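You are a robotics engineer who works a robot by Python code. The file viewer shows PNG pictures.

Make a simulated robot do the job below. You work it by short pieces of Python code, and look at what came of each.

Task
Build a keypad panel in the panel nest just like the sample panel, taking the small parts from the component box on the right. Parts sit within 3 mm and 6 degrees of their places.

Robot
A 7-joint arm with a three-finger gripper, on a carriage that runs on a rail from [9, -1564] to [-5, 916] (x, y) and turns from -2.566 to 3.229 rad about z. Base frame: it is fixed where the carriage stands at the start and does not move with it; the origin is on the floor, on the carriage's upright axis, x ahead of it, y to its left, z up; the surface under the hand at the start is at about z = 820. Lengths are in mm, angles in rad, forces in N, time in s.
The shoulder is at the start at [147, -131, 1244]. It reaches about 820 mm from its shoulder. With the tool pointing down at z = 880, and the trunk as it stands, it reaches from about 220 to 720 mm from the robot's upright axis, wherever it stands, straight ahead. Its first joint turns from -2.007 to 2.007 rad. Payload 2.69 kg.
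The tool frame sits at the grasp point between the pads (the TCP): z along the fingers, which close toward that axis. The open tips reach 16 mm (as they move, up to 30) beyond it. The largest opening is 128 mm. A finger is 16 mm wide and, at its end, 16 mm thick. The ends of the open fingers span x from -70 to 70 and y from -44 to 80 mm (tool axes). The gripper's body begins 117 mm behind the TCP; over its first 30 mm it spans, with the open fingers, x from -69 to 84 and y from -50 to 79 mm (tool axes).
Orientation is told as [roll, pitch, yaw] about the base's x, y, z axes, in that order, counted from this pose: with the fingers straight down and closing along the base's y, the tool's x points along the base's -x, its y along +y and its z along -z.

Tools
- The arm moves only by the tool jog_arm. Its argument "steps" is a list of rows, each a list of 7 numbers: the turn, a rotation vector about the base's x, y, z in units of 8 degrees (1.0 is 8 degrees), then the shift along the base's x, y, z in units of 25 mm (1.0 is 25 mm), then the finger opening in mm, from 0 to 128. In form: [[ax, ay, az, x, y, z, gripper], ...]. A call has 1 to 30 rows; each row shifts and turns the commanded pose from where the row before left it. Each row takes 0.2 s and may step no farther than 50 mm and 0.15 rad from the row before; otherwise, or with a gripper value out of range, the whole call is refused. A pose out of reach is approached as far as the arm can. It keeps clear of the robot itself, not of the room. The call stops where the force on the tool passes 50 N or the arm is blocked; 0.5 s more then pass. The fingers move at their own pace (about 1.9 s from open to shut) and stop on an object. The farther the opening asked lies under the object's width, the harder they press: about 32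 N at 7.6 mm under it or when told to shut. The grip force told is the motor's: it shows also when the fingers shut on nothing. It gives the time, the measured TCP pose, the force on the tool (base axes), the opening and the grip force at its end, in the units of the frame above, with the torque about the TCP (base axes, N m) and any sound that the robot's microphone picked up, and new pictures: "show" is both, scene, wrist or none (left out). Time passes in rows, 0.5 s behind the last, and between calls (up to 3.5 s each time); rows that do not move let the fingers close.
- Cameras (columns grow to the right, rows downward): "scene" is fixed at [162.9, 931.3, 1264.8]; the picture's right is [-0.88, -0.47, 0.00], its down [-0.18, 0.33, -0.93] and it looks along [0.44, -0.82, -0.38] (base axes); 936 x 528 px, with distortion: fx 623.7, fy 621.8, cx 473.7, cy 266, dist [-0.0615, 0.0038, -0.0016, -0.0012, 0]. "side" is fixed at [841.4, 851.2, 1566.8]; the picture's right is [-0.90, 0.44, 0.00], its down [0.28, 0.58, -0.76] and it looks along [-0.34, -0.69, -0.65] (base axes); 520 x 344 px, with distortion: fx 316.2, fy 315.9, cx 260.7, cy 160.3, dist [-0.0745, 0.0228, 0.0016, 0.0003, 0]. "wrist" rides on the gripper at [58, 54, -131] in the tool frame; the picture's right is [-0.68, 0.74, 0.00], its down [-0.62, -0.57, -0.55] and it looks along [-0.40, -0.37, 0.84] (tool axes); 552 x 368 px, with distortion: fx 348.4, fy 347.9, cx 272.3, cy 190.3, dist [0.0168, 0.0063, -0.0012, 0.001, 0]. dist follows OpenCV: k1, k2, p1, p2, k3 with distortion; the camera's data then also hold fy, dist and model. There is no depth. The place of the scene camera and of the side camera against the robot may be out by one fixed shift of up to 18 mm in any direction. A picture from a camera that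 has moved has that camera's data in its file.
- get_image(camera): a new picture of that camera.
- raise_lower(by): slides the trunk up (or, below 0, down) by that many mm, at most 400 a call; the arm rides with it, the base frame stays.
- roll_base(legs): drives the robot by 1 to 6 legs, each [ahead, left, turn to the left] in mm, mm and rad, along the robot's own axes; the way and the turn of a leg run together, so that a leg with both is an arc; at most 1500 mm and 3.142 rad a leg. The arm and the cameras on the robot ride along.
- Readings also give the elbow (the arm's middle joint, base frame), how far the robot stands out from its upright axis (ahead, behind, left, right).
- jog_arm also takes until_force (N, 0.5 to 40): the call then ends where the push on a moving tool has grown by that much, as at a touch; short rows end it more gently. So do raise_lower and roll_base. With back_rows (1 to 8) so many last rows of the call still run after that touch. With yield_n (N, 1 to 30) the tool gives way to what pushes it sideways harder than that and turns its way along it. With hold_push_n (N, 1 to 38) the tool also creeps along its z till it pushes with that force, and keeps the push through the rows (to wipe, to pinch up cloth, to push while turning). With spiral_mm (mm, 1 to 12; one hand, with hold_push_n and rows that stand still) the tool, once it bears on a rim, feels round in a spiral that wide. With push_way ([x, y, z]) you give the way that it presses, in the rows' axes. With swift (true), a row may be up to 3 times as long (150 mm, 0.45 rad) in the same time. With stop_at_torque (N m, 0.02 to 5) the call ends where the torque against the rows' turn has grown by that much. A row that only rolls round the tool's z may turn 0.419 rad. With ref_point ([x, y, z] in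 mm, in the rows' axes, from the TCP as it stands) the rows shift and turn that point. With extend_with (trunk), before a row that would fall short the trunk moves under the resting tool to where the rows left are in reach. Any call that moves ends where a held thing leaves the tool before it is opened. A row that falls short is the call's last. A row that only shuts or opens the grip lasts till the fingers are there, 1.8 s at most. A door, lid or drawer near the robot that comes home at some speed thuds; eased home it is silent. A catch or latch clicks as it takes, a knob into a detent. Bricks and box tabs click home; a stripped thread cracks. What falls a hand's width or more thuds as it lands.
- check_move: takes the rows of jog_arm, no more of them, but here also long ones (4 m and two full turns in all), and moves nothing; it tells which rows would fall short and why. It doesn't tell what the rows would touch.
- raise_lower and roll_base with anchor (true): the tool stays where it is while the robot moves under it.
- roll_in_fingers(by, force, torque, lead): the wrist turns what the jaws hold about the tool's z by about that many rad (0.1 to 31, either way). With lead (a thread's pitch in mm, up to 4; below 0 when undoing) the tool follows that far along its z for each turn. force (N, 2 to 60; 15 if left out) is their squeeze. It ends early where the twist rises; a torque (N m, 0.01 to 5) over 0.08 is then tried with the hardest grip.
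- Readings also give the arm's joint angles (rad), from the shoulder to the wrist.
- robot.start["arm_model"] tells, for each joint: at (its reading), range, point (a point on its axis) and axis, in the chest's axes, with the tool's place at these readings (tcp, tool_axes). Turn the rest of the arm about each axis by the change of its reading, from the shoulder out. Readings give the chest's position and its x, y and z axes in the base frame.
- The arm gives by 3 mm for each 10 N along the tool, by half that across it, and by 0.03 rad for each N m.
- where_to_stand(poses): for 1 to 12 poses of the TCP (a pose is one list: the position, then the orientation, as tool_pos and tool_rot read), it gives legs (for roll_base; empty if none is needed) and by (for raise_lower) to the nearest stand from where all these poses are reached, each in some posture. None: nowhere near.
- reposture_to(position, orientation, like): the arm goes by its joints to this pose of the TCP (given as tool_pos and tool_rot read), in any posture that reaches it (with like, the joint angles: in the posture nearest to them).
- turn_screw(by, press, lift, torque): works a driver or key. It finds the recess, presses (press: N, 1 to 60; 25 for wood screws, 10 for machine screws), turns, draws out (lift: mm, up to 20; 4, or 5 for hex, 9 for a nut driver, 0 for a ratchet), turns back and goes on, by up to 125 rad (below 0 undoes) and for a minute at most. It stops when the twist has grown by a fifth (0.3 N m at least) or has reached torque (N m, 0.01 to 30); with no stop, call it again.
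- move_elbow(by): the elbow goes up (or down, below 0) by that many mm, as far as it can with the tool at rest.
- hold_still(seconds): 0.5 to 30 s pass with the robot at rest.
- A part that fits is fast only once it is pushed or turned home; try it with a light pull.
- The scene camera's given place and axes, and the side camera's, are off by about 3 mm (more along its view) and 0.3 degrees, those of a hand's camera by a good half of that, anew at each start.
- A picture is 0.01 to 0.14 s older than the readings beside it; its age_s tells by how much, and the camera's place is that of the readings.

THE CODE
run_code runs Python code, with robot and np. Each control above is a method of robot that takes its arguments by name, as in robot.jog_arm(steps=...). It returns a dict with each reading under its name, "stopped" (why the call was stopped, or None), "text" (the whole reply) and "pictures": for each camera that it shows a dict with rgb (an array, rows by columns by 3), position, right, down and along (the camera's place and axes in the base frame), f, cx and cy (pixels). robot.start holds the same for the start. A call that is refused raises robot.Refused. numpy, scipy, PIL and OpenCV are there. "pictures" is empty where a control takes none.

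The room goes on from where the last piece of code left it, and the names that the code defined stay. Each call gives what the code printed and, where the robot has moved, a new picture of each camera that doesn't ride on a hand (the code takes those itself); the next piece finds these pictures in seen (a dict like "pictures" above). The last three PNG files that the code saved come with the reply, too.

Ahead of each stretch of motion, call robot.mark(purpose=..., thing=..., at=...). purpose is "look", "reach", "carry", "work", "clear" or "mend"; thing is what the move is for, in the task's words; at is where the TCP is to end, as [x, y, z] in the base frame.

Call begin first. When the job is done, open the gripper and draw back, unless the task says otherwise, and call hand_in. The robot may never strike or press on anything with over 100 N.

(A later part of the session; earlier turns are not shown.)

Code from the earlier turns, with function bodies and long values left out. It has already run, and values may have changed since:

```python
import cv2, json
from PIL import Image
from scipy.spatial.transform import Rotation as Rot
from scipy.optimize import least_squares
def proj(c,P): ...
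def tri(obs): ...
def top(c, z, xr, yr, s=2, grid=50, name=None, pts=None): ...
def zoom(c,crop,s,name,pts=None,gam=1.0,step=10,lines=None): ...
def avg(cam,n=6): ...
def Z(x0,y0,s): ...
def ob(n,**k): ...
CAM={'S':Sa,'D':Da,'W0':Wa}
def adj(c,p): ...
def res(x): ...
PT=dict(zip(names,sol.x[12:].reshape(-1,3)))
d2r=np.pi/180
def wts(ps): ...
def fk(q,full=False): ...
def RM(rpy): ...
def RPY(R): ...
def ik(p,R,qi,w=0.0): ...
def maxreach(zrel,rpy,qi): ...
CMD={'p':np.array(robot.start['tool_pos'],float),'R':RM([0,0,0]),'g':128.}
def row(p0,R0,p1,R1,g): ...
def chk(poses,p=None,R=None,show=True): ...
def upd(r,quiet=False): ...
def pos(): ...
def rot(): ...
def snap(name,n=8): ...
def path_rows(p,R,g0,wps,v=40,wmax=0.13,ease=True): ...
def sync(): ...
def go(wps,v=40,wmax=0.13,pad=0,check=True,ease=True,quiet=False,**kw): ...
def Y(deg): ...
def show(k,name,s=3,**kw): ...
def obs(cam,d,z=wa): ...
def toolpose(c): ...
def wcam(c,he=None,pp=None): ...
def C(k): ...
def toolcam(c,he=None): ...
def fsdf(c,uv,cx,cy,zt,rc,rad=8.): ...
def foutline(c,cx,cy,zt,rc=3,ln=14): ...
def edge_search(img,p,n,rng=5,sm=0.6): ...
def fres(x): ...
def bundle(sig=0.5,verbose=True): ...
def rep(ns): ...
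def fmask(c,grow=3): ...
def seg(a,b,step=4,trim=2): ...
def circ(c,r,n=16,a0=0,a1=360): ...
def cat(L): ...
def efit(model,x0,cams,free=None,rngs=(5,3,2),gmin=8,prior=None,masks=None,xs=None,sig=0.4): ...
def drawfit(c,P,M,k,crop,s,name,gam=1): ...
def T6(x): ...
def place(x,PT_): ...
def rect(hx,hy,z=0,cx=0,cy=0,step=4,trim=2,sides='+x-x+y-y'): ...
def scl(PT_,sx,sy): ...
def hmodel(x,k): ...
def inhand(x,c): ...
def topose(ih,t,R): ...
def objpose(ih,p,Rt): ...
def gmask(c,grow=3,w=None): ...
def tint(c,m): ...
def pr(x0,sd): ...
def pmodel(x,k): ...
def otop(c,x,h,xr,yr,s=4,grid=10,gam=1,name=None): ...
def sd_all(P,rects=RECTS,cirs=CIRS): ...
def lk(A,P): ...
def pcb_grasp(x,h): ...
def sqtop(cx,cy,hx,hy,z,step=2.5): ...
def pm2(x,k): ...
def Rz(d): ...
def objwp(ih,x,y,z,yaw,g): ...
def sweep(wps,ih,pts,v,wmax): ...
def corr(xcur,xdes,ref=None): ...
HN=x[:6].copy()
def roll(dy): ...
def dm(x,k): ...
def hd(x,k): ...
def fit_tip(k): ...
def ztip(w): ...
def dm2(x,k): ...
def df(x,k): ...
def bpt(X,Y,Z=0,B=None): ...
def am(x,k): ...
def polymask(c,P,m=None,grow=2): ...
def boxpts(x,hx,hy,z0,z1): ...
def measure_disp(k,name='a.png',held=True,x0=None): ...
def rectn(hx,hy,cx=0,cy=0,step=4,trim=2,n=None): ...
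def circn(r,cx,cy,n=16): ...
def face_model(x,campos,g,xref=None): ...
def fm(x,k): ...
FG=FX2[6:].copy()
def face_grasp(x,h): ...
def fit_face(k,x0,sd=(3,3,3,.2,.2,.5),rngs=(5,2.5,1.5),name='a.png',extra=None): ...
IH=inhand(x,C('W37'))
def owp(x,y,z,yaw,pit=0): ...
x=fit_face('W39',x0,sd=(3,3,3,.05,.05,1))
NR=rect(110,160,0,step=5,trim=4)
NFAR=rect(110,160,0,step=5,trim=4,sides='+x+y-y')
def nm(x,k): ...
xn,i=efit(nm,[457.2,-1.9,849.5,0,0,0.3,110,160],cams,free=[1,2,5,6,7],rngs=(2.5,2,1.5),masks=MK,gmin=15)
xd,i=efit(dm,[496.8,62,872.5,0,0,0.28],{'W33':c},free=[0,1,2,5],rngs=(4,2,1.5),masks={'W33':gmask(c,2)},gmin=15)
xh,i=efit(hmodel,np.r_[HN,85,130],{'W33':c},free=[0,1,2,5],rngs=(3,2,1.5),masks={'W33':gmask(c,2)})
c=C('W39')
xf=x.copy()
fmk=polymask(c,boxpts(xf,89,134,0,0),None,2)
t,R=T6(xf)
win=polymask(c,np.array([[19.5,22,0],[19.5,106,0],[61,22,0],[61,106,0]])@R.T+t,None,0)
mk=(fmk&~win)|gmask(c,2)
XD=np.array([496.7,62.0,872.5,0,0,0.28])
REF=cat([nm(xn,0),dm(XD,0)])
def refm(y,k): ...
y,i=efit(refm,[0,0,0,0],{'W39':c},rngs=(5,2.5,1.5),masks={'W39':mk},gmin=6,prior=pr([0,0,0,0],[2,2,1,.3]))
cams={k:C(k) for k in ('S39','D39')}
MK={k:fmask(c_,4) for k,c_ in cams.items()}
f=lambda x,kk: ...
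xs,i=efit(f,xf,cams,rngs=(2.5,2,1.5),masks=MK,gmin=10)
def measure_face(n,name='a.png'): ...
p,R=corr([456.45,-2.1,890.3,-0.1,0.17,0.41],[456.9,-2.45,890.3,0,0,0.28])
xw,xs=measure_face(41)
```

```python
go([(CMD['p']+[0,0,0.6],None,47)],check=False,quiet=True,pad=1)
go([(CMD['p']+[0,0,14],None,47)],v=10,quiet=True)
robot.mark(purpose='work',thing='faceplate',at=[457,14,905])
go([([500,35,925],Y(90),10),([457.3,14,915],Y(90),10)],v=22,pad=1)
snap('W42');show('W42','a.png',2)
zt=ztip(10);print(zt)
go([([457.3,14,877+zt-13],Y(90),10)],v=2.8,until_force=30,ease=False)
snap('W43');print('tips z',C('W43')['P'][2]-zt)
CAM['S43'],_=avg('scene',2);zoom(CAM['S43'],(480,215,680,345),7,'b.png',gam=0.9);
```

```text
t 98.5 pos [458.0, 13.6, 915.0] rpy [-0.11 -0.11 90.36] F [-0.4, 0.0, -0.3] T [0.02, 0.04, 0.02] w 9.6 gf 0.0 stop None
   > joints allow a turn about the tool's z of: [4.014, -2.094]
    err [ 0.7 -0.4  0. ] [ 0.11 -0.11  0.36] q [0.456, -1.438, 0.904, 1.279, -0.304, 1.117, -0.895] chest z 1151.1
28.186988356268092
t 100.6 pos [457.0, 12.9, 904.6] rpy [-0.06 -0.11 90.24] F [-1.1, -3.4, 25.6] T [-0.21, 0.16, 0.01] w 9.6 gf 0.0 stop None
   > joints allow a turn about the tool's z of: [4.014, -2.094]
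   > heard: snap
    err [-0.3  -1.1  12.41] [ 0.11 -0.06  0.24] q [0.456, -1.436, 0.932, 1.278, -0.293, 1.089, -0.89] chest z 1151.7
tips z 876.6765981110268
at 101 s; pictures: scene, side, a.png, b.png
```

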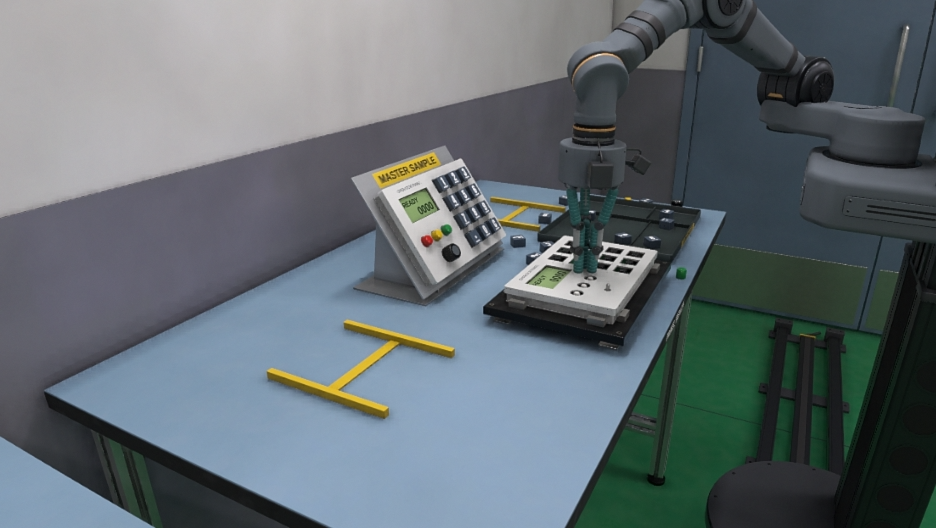

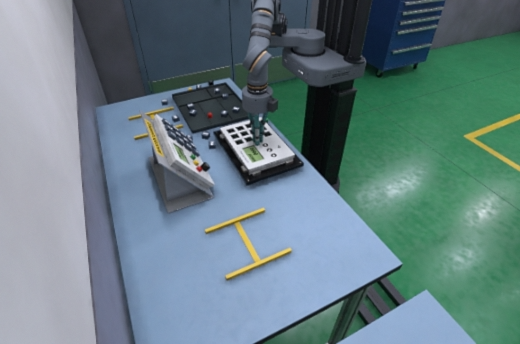

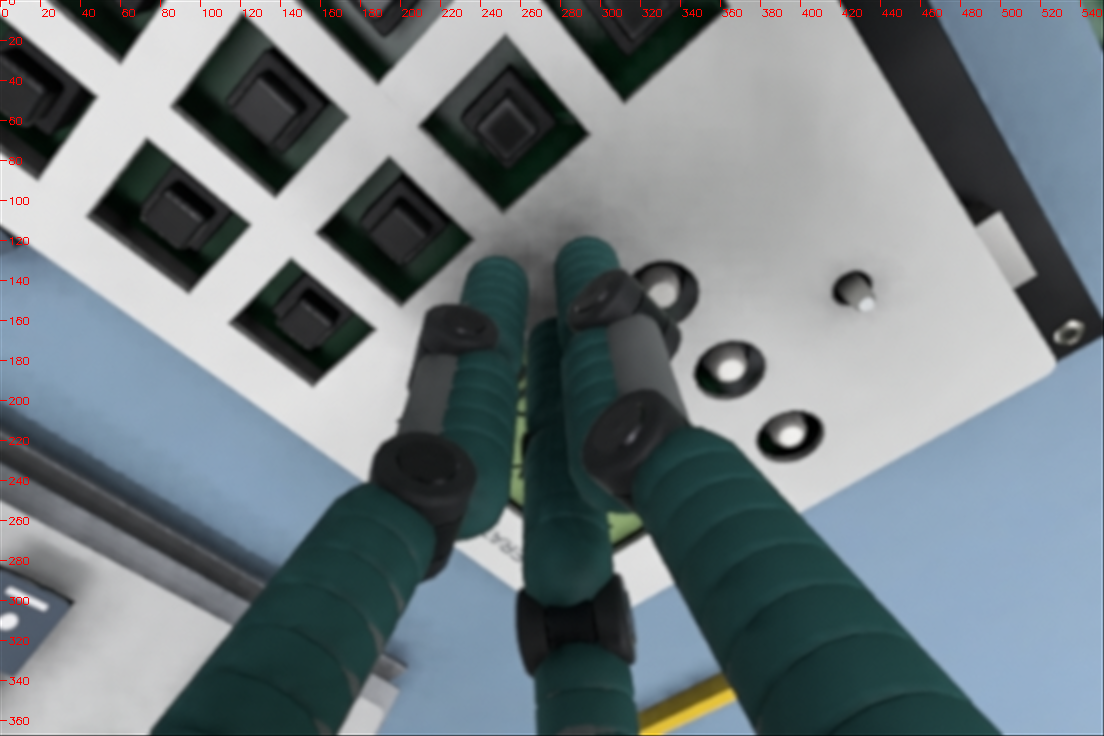

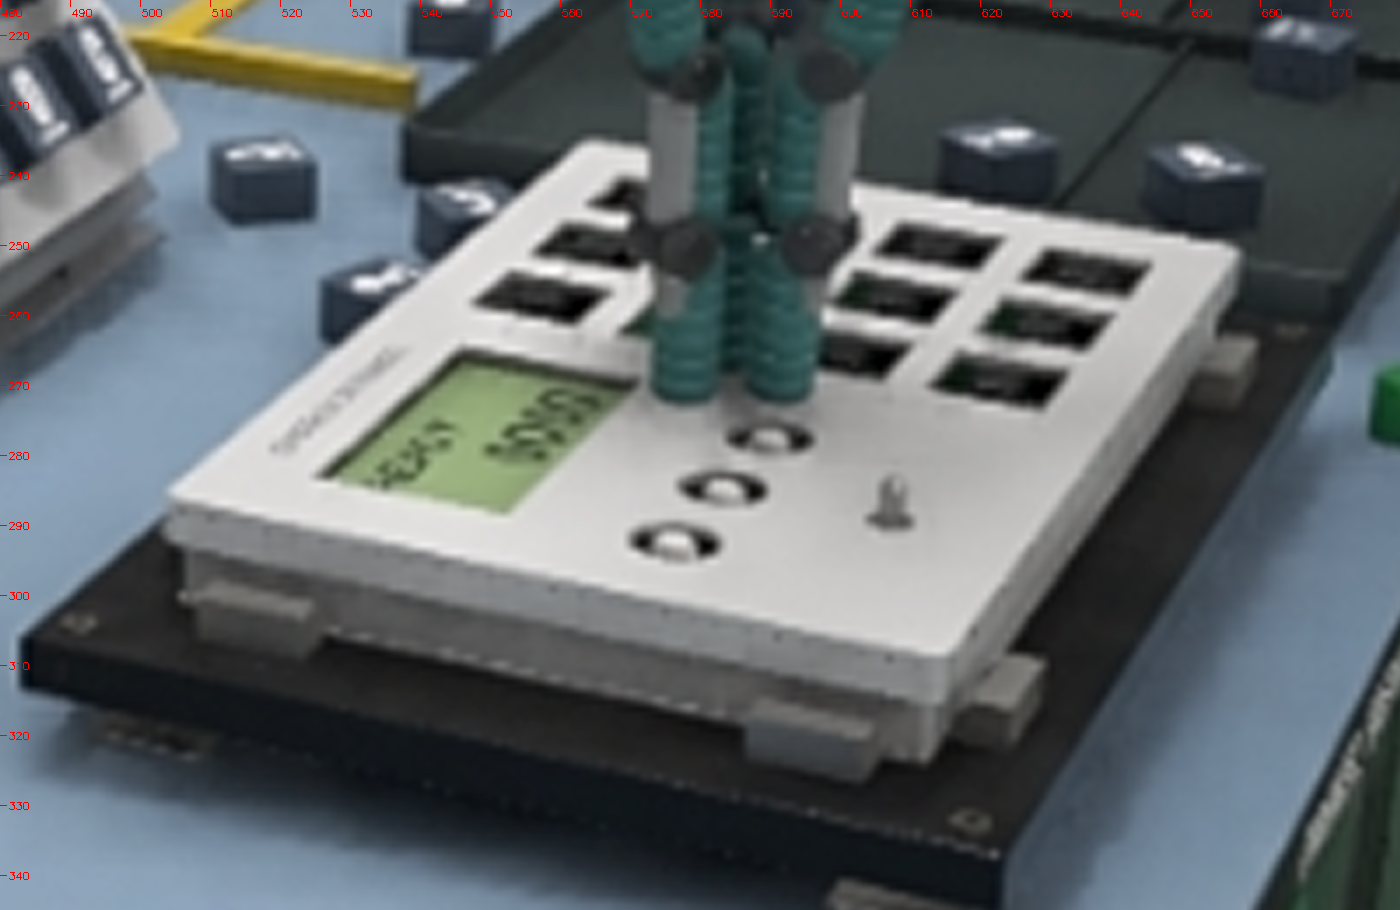

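```python
KEYS='123456789.0C'
def view_score(k,P):
    c=C(k);u=proj(c,P)
    if not np.isfinite(u).all() or not(25<u[0]<527 and 25<u[1]<343): return 0
    if 'gm' not in CAM[k]: CAM[k]['gm']=gmask(CAM[k],0)
    if CAM[k]['gm'][int(u[1]),int(u[0])]: return 0
    d=c['position']-P;return d[2]/np.linalg.norm(d)**2
WALL=['W0','W1','W2','W3','W11','W22','W23','W24','W25','W26','W33','W34','W35','W37','W38']
tiles=[];VW={}
for ch in KEYS:
    P=PT['k'+ch];sc_=sorted([(view_score(k,P),k) for k in WALL],reverse=True);VW[ch]=[k for s_,k in sc_ if s_>0]
    k=VW[ch][0];im=top(C(k),P[2],(P[0]-40,P[0]+40),(P[1]-40,P[1]+40),5,grid=0).copy()[:400,:400]
    cv2.putText(im,'%s %s (%.0f,%.0f)'%(ch,k,P[0],P[1]),(5,20),0,0.6,(255,0,0),2);tiles.append(im)
Image.fromarray(np.vstack([np.hstack(tiles[i:i+4]) for i in (0,4,8)])).save('a.png');print(VW)
# the sample's face frame
src=np.array([[88.6,133.5,0],[-88.6,133.5,0],[88.6,-133.5,0]]);dst=np.array([PT[k] for k in('smTL','smBL','smTR')])
Rk=Rot.align_vectors(dst-dst.mean(0),src-src.mean(0))[0];SX=np.r_[dst.mean(0)-Rk.apply(src.mean(0)),Rk.as_euler('xyz')/d2r];print(SX)
a=otop(C('W1'),SX,13,(-95,95),(-140,20),4,grid=0);b=otop(C('W22'),SX,13,(-95,95),(-140,20),4,grid=0)
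Image.fromarray(np.hstack([a,b])).save('b.png');otop(C('S'),SX,13,(-95,95),(-140,140),4,grid=0,name='c.png');
```

```text
{'1': ['W24', 'W34', 'W38', 'W23', 'W35', 'W0', 'W1'], '2': ['W23', 'W33', 'W11', 'W22', 'W2', 'W1', 'W3'], '3': ['W34', 'W35', 'W38', 'W22', 'W1', 'W2', 'W3'], '4': ['W24', 'W0', 'W1', 'W2'], '5': ['W25', 'W26', 'W24', 'W0'], '6': ['W23', 'W2', 'W1', 'W34'], '7': ['W24', 'W0', 'W1'], '8': ['W23', 'W2', 'W1', 'W34'], '9': ['W34', 'W0'], '.': ['W0', 'W23', 'W1', 'W2'], '0': ['W25', 'W34', 'W23', 'W0', 'W1'], 'C': ['W34', 'W33', 'W22', 'W2', 'W1', 'W3']}
[714.56   0.08 929.92  -0.72 -55.12   0.92]
at 101 s; pictures: a.png, b.png, c.png
```

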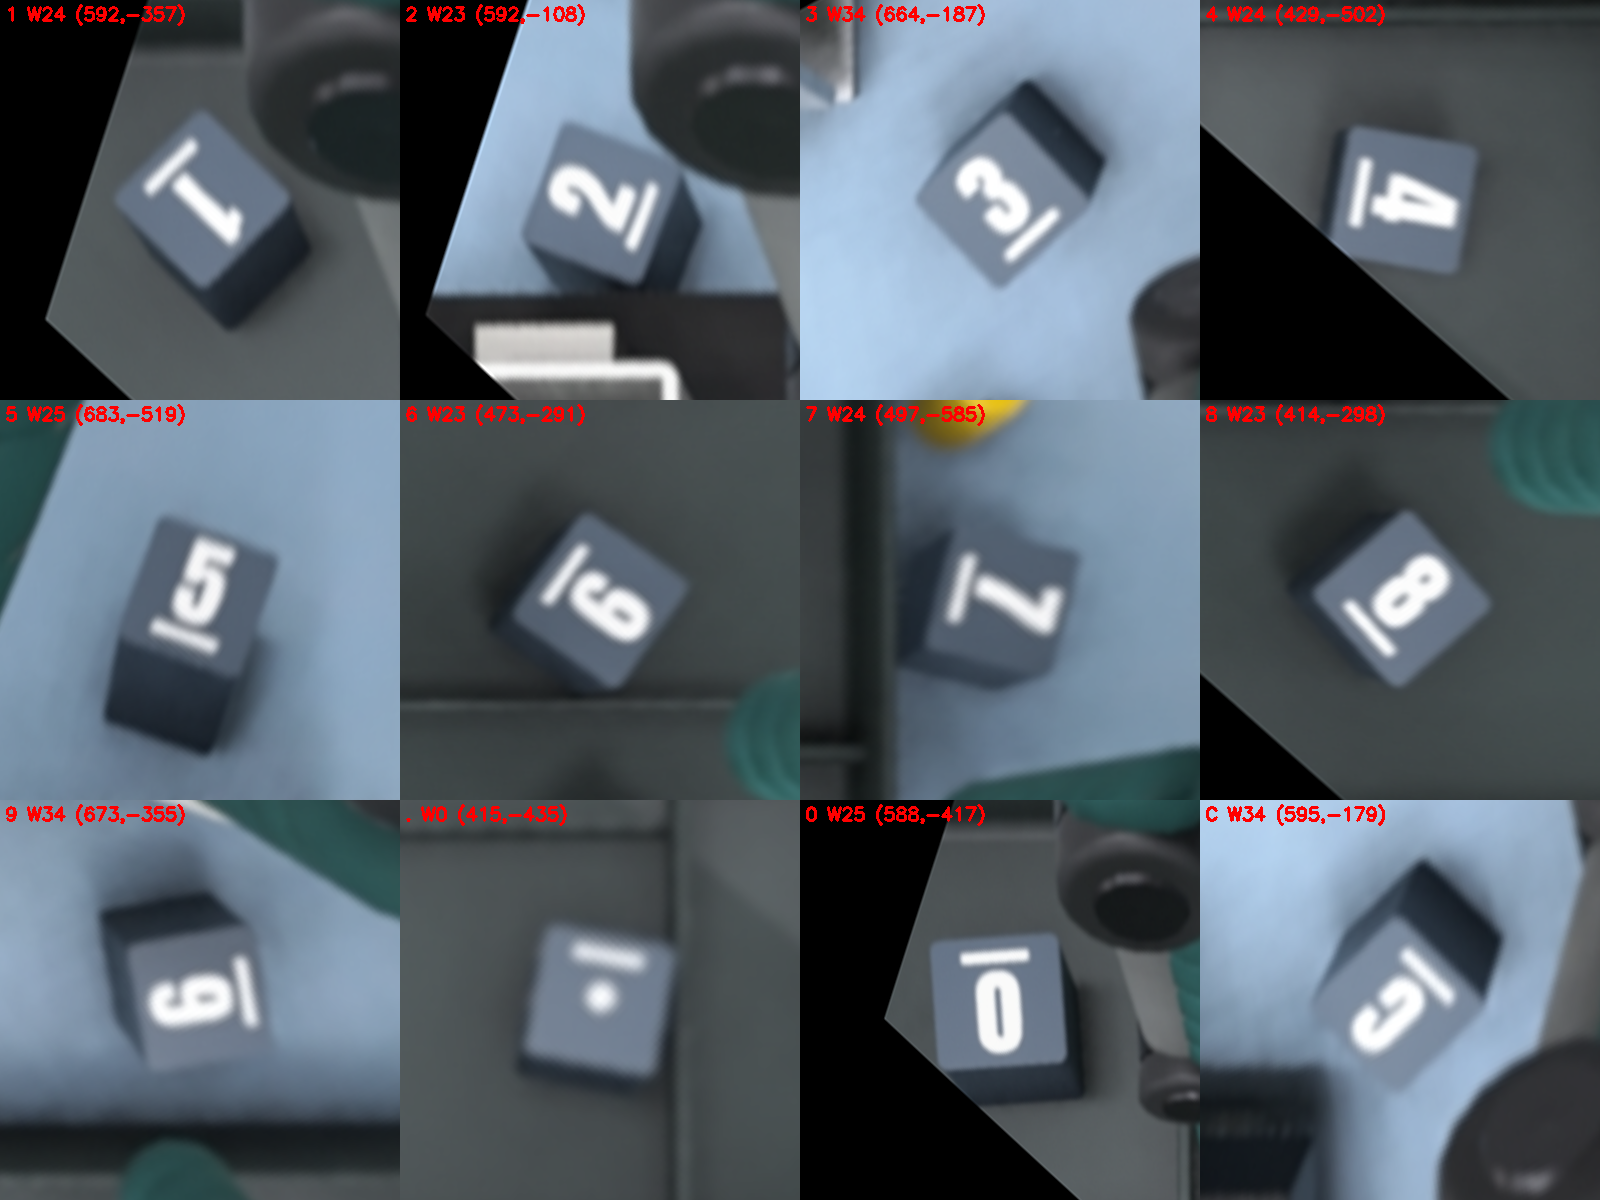

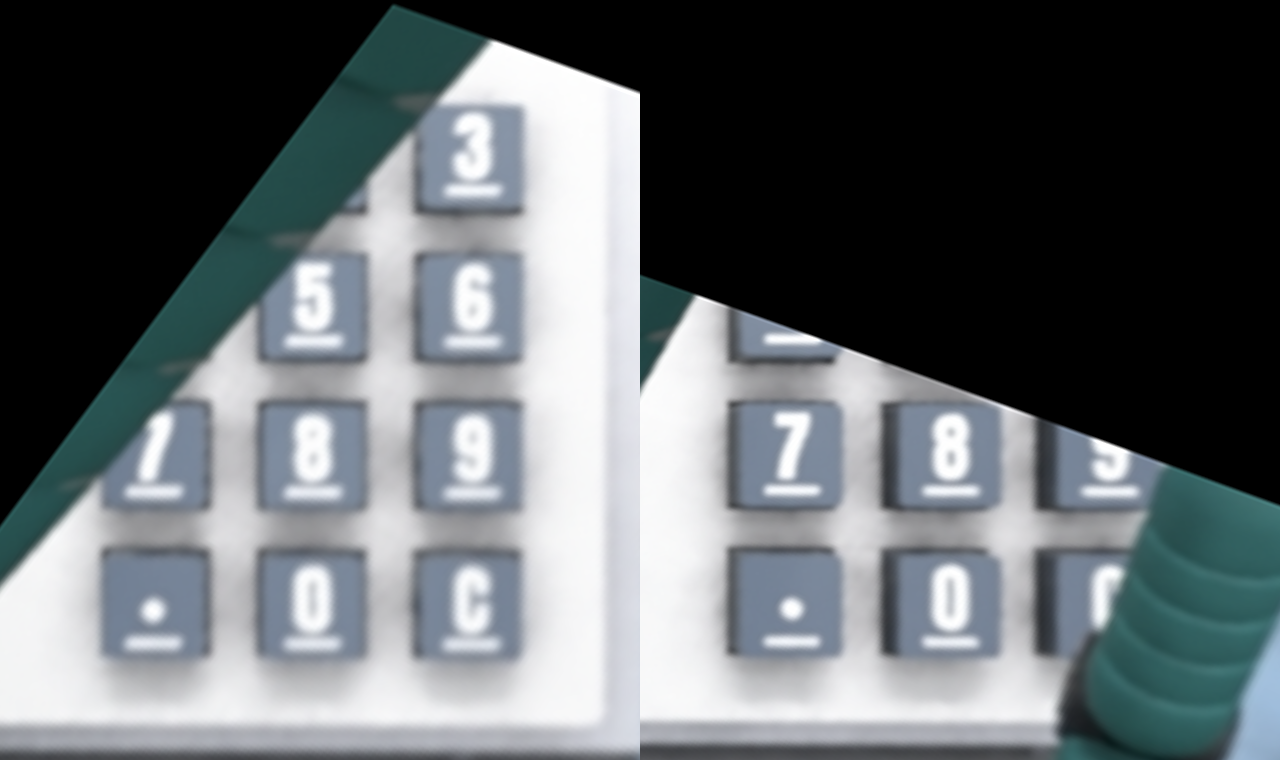

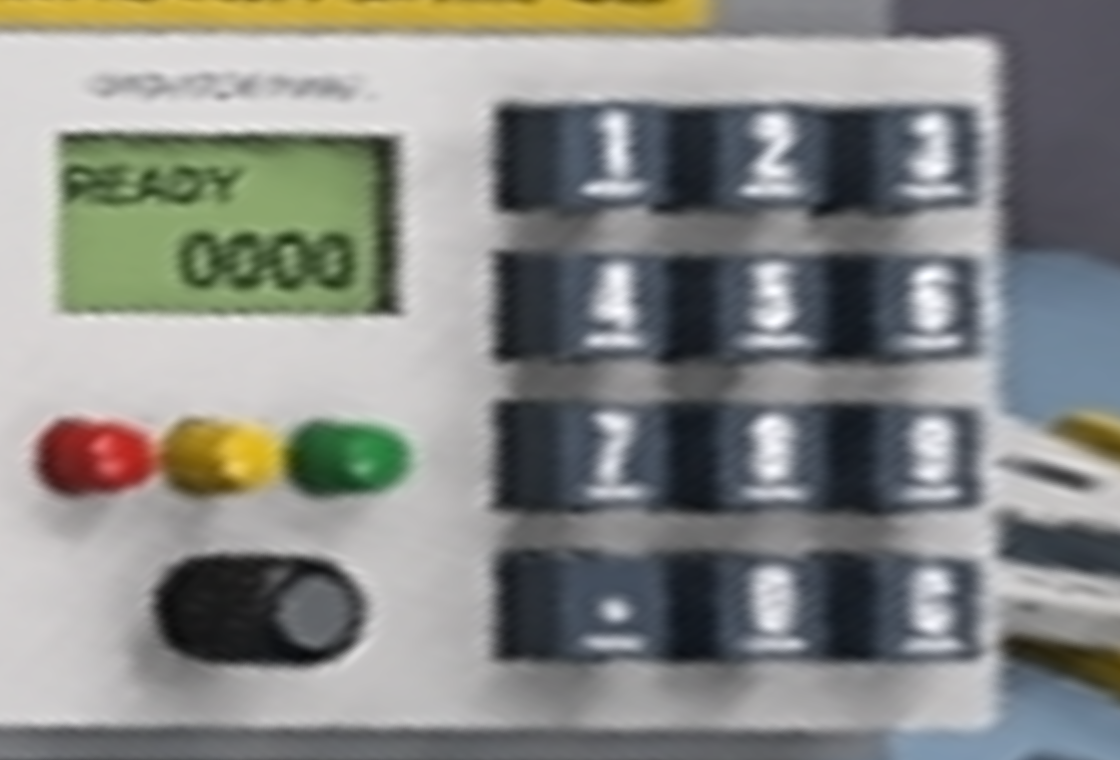

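```python
YAW0={'1':-135,'2':70,'3':45,'4':-100,'5':-20,'6':-128,'7':-104,'8':-48,'9':100,'.':170,'0':-176,'C':135}
def cap_model(x,campos,hs=13.,h=18.,xref=None,n=9):
    t,R=T6(x if xref is None else xref);cl=R.T@(np.asarray(campos)-t)
    P,T,N=rectn(hs,hs,n=(n,n),trim=2.5);vis=((cl-P)*N).sum(1)>0
    P2=P.copy();P2[:,2]=-h;P2[~vis]=np.nan;L=[(P,T),(P2,T)]
    for a in(-1,1):
        for b in(-1,1):
            v1=(cl[0]*a>hs);v2=(cl[1]*b>hs);zz=np.linspace(-2.5,-h+2.5,5)
            Q=np.c_[np.full(5,a*(hs-.25)),np.full(5,b*(hs-.25)),zz]
            if v1==v2: Q[:]=np.nan
            L.append((Q,np.tile([0,0,1.],(5,1))))
    return place(x,cat(L))
CAP={};tiles=[]
for ch in KEYS:
    cams={k:C(k) for k in VW[ch][:4]};x0=np.r_[PT['k'+ch],0,0,YAW0[ch],13,18]
    f=lambda x,k:cap_model(x,cams[k]['position'],x[6],x[7],x0)
    x,i=efit(f,x0,cams,free=[0,1,2,5,6,7],rngs=(4,2.5,1.5),masks={k:CAM[k]['gm'] for k in cams},gmin=4,prior=lambda z:np.r_[(z[6]-13)/.5,(z[7]-18)/1]);CAP[ch]=x[:6].copy();print(ch,x,i['sd'],round(i['med'],2),i['n'])
    im=otop(cams[VW[ch][0]],x,0,(-20,20),(-20,20),7,grid=0).copy()[:280,:280];cv2.putText(im,ch,(5,20),0,0.7,(255,0,0),2);tiles.append(im)
Image.fromarray(np.vstack([np.hstack(tiles[i:i+4]) for i in (0,4,8)])).save('a.png')
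a=zoom(CAM['W11'],(85,265,150,325),9,None,gam=0.6);b=zoom(CAM['S'],(435,237,467,267),18,None,gam=0.6);d=zoom(CAM['W0'],(183,170,225,207),14,None,gam=0.6)
Image.fromarray(np.hstack([a[:518],b[:518],d[:518]])).save('b.png')
```

```text
1 [ 593.37 -357.09  841.35    0.      0.   -134.79   13.21   17.4 ] [0.07 0.07 0.07 0.35 0.05 0.15] 0.2 183
2 [ 592.13 -107.77  836.51    0.      0.     69.43   13.06   17.47] [0.09 0.05 0.12 0.3  0.04 0.21] 0.2 167
3 [ 664.64 -186.96  836.99    0.      0.     43.82   12.91   17.42] [0.07 0.06 0.1  0.31 0.04 0.17] 0.31 199
4 [ 428.71 -502.59  842.78    0.      0.    -99.97   13.     17.98] [0.06 0.09 0.15 0.37 0.04 0.21] 0.18 208
5 [ 682.66 -518.29  838.49    0.      0.    -19.85   12.86   17.34] [1.03 0.31 0.98 0.31 0.08 0.21] 0.21 187
6 [ 472.9  -291.02  841.11    0.      0.   -125.37   13.18   17.61] [0.06 0.07 0.1  0.35 0.05 0.2 ] 0.16 185
7 [ 497.02 -584.97  838.59    0.      0.   -104.34   12.84   17.2 ] [0.15 0.26 0.34 0.62 0.08 0.48] 0.26 157
8 [ 413.99 -298.59  841.01    0.      0.    -48.87   13.1    17.63] [0.06 0.07 0.14 0.32 0.04 0.21] 0.19 208
9 [ 672.83 -355.84  837.45    0.      0.     99.69   12.98   16.94] [0.08 0.08 0.14 0.45 0.06 0.31] 0.18 115
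. [ 413.67 -435.23  841.76    0.      0.    169.08   13.11   17.79] [0.09 0.14 0.16 0.45 0.07 0.19] 0.25 201
0 [ 587.73 -416.19  841.71    0.      0.   -175.83   13.01   17.47] [0.06 0.04 0.1  0.22 0.03 0.16] 0.18 194
C [ 594.65 -178.5   836.71    0.      0.    135.6    12.85   17.18] [0.06 0.06 0.1  0.36 0.05 0.18] 0.26 215
at 101 s; pictures: a.png, b.png
```

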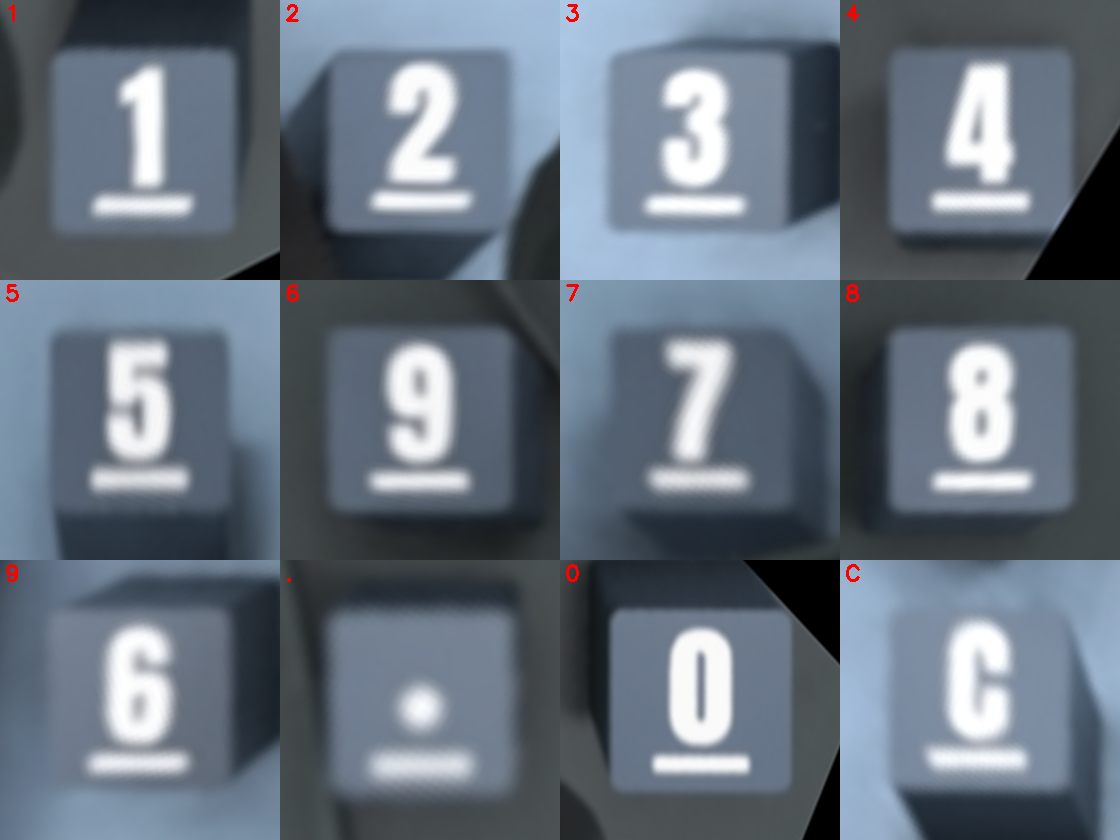

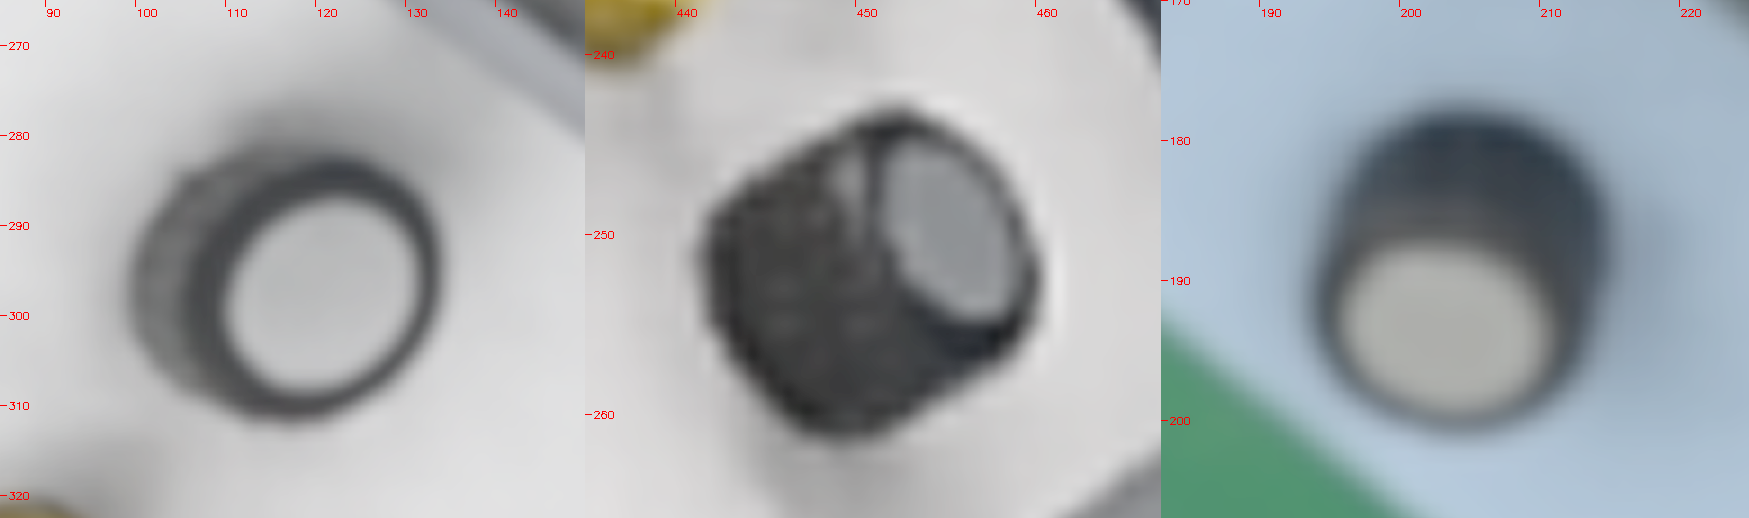

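```python
CAP['6'],CAP['9']=CAP['9'],CAP['6'];VW['6'],VW['9']=VW['9'],VW['6']
cams={k:C(k) for k in ('W42',)};xr=np.array([457,-2.4,877.5,0,0,0.28])
f=lambda x,k:face_model(x[:6],cams[k]['position'],x[6:],xr)
g0=FG.copy();g0[:2]=88.6,133.6
x,i=efit(f,np.r_[xr,g0],cams,free=[0,1,2,5,6,7,10,11,12,16,17],rngs=(4,2.5,1.5),masks={'W42':gmask(cams['W42'],2)},gmin=10,prior=lambda z:np.r_[(z[6:]-g0)/np.array([.3,.3,1,1,1,1,1,1,1,1,.5,.5]),(z[2]-877.6)/.5]);print(x,i['sd'],i['med'],i['n']);XF42=x
drawfit(cams['W42'],f(x,'W42')[0],i['M'],'W42',(0,0,552,300),3,'a.png')
otop(cams['W42'],x,-0.5,(-85,85),(-110,120),6,gam=0.55,name='b.png')
# grips in the cap frame
def grip_face(phi):
    r=23.97;e=np.array([np.cos(phi*d2r),np.sin(phi*d2r)]);return dict(c=-(r-21)*e,th=phi,r=r,kind='face%d'%phi)
def grip_diag(sx,sy,al=50):
    def eq(v):
        cx,cy,th,r=v;F=[np.array([cx+r*np.cos(th+k*2*np.pi/3),cy+r*np.sin(th+k*2*np.pi/3)]) for k in range(3)]
        return [F[0][0]-13-8*np.cos(al*d2r),F[0][1]-13-8*np.sin(al*d2r),F[1][0]+21,F[2][1]+21]
    v=least_squares(eq,[2,2,0.8,23.7]).x
    return dict(c=v[:2]*[sx,sy],th=np.degrees(np.arctan2(sy*np.sin(v[2]),sx*np.cos(v[2]))),r=v[3],kind='diag%+d%+d'%(sx,sy))
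GR=[grip_face(p_) for p_ in(0,90,180,270)]+[grip_diag(a,b) for a in(1,-1) for b in(1,-1)]
def fingers(g,dr=0): 
    a=(g['th']+np.array([0,120,240]))*d2r;return g['c']+(g['r']+dr)*np.c_[np.cos(a),np.sin(a)]
def dbox(P,cx,cy,hx,hy):
    dx=np.abs(P[:,0]-cx)-hx;dy=np.abs(P[:,1]-cy)-hy;return np.hypot(np.maximum(dx,0),np.maximum(dy,0))+np.minimum(np.maximum(dx,dy),0)
RC={ch:(i_//3,i_%3) for i_,ch in enumerate(KEYS)}
def dest_clear(ch,g,done):
    m=9
    for o in done:
        for dr in(0,1.6): m=min(m,dbox(fingers(g,dr),-38*(RC[o][0]-RC[ch][0]),-40*(RC[o][1]-RC[ch][1]),13,13).min()-8)
    return m
def src_clear(ch,g,dr=3):
    t,R=T6(CAP[ch]);m=9
    for d_ in(0,dr):
        P=fingers(g,d_)@R[:2,:2].T+t[:2];Q=(P-[457.2,-1.9])@Rz(0.3)[:2,:2]
        m=min(m,dbox(Q,0,0,110,160).min()-8)
        B=(P-[494.5,-394.5])@Rz(0.3)[:2,:2];db_=dbox(B,0,0,144,168.8)
        m=min(m,(np.abs(db_+1.5)-1.5).min()-8,np.hypot(*(P-PT['yel'][:2]).T).min()-17,np.hypot(*(P-PT['red'][:2]).T).min()-17)
    return m
print([g['kind'] for g in GR],GR[4])
for ch in KEYS: print(ch,np.round([src_clear(ch,g) for g in GR],1))
```

```text
[457.6   -3.22 877.57   0.     0.     0.27  88.3  133.6   23.    43.87   9.85  14.     0.11  11.16  40.4   64.23  72.42 -17.56] [0.04 0.26 0.12 0.02 0.07 0.25 0.06 0.03 0.14 0.26 0.27] 0.08586265884234263 282
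['face0', 'face90', 'face180', 'face270', 'diag+1+1', 'diag+1-1', 'diag-1+1', 'diag-1-1'] {'c': array([2.17, 1.6 ]), 'th': np.float64(47.65795132515749), 'r': np.float64(23.71622319984215), 'kind': 'diag+1+1'}
1 [5.8 9.  9.  5.8 9.  9.  4.6 9. ]
2 [-11.3  -6.1   0.4  -7.3   1.   -2.3 -10.8  -9.6]
3 [9 9 9 9 9 9 9 9]
4 [9 9 9 9 9 9 9 9]
5 [9.  7.9 9.  9.  9.  9.  9.  9. ]
6 [6.2 2.8 0.8 6.5 2.2 1.3 8.8 4.7]
7 [-8.1 -8.8 -9.5 -4.8 -7.6 -8.3 -2.3 -8.7]
8 [9 9 9 9 9 9 9 9]
9 [9 9 9 9 9 9 9 9]
. [9 9 9 9 9 9 9 9]
0 [9 9 9 9 9 9 9 9]
C [ 1.5  9.   9.   4.6  9.   9.  -0.8  6.7]
at 101 s; pictures: a.png, b.png
```

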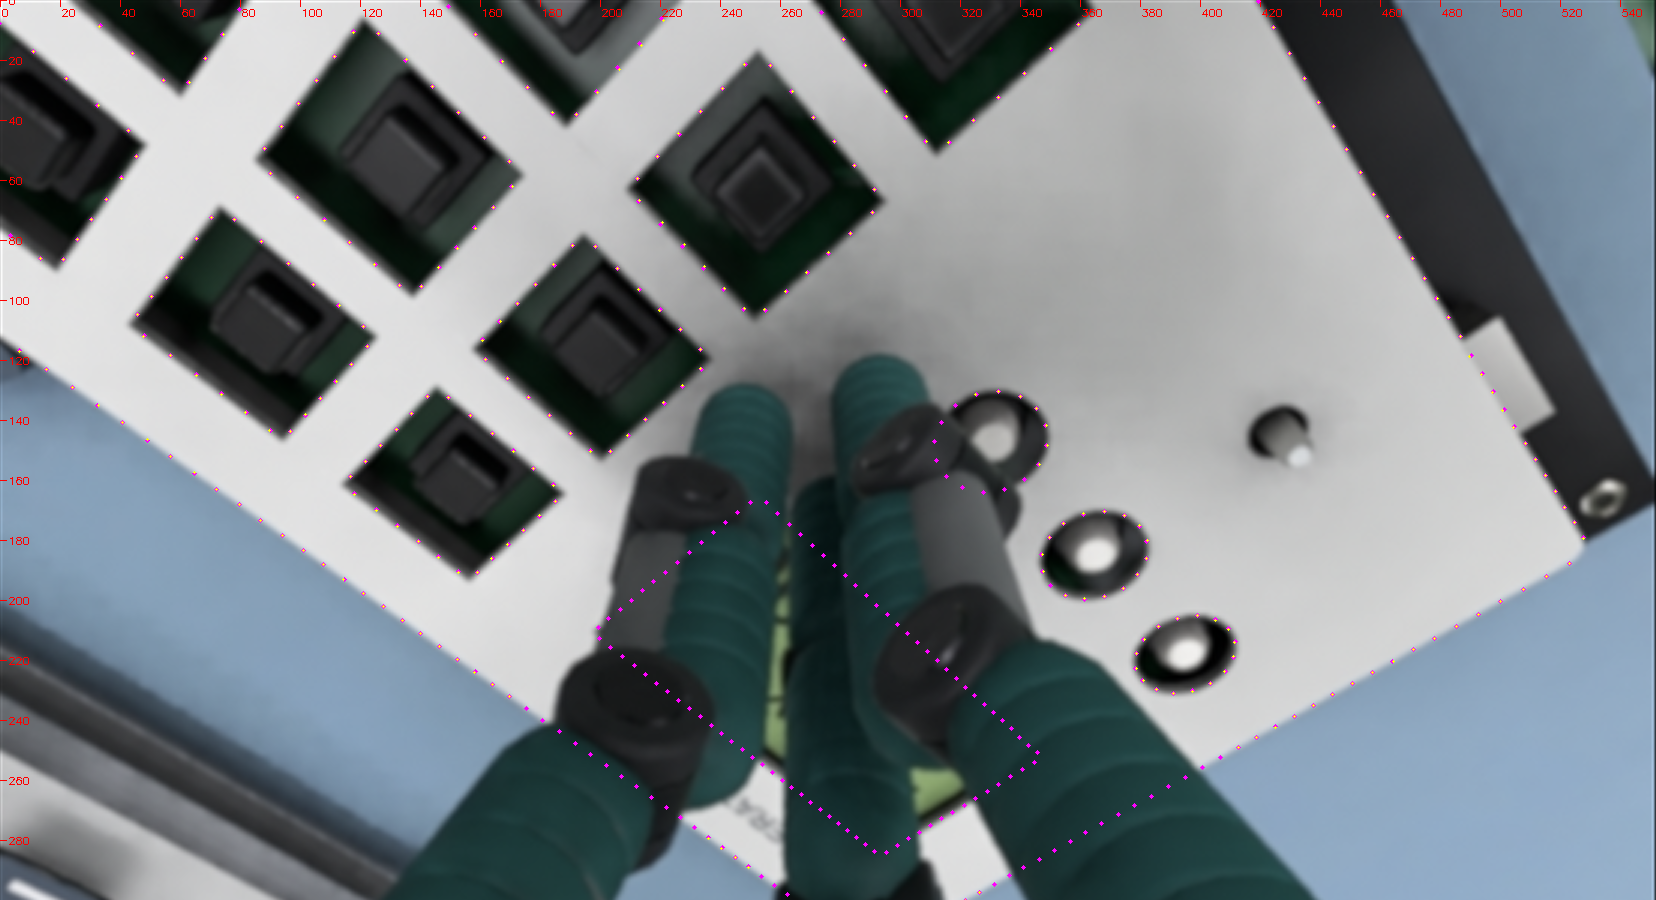

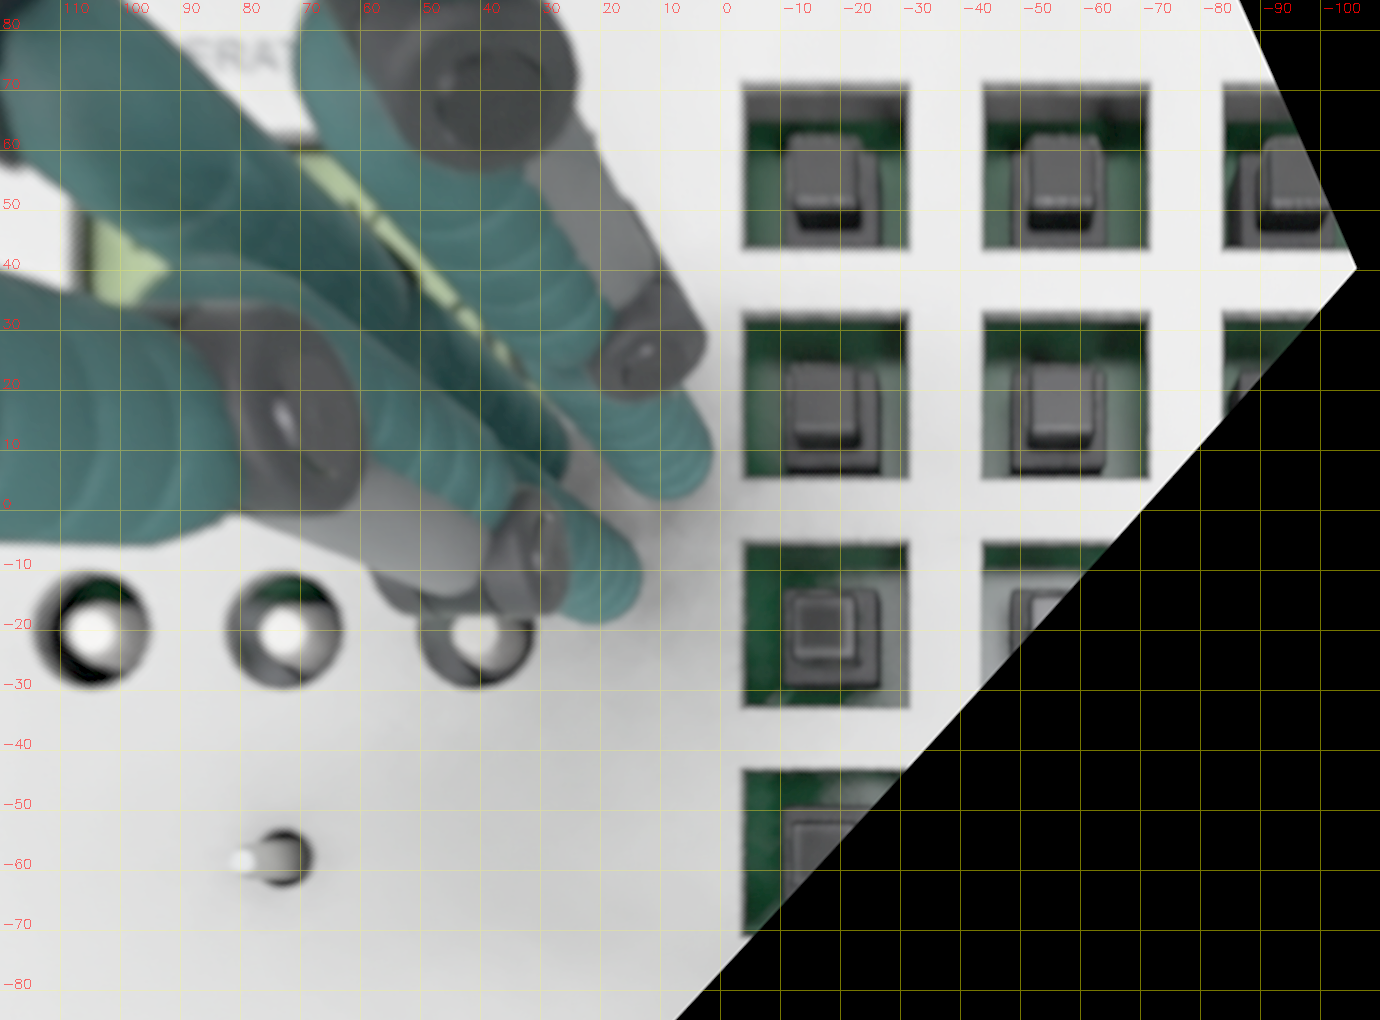

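```python
import inspect
print([k for k in CAM]); 
a=robot.get_image(camera='scene');b=robot.get_image(camera='side')
Image.fromarray(a['pictures']['scene']['rgb']).resize((1872,1056),Image.BICUBIC).save('a.png')
Image.fromarray(b['pictures']['side']['rgb']).resize((1560,1032),Image.BICUBIC).save('b.png')
```

```text
['S', 'D', 'W0', 'W1', 'W2', 'W3', 'W4', 'W5', 'S5', 'D5', 'W6', 'S6', 'W7', 'W8', 'S8', 'D8', 'W9', 'S9', 'D9', 'W10', 'S10', 'D10', 'W10b', 'W11', 'S11', 'D11', 'W12', 'W13', 'S13', 'D13', 'W14', 'W15', 'W16', 'W17', 'W18', 'S18', 'W19', 'W20', 'S20', 'W21', 'W22', 'W23', 'W24', 'W25', 'W26', 'W27', 'W28', 'W29', 'S29', 'W30', 'S30', 'W31', 'S31', 'W32', 'S32', 'W33', 'W34', 'W35', 'W36', 'W37', 'W38', 'D38', 'W39', 'S39', 'D39', 'W40', 'S40', 'D40', 'W41', 'S41', 'D41', 'W42', 'W43', 'S43']
at 101 s; pictures: a.png, b.png
```

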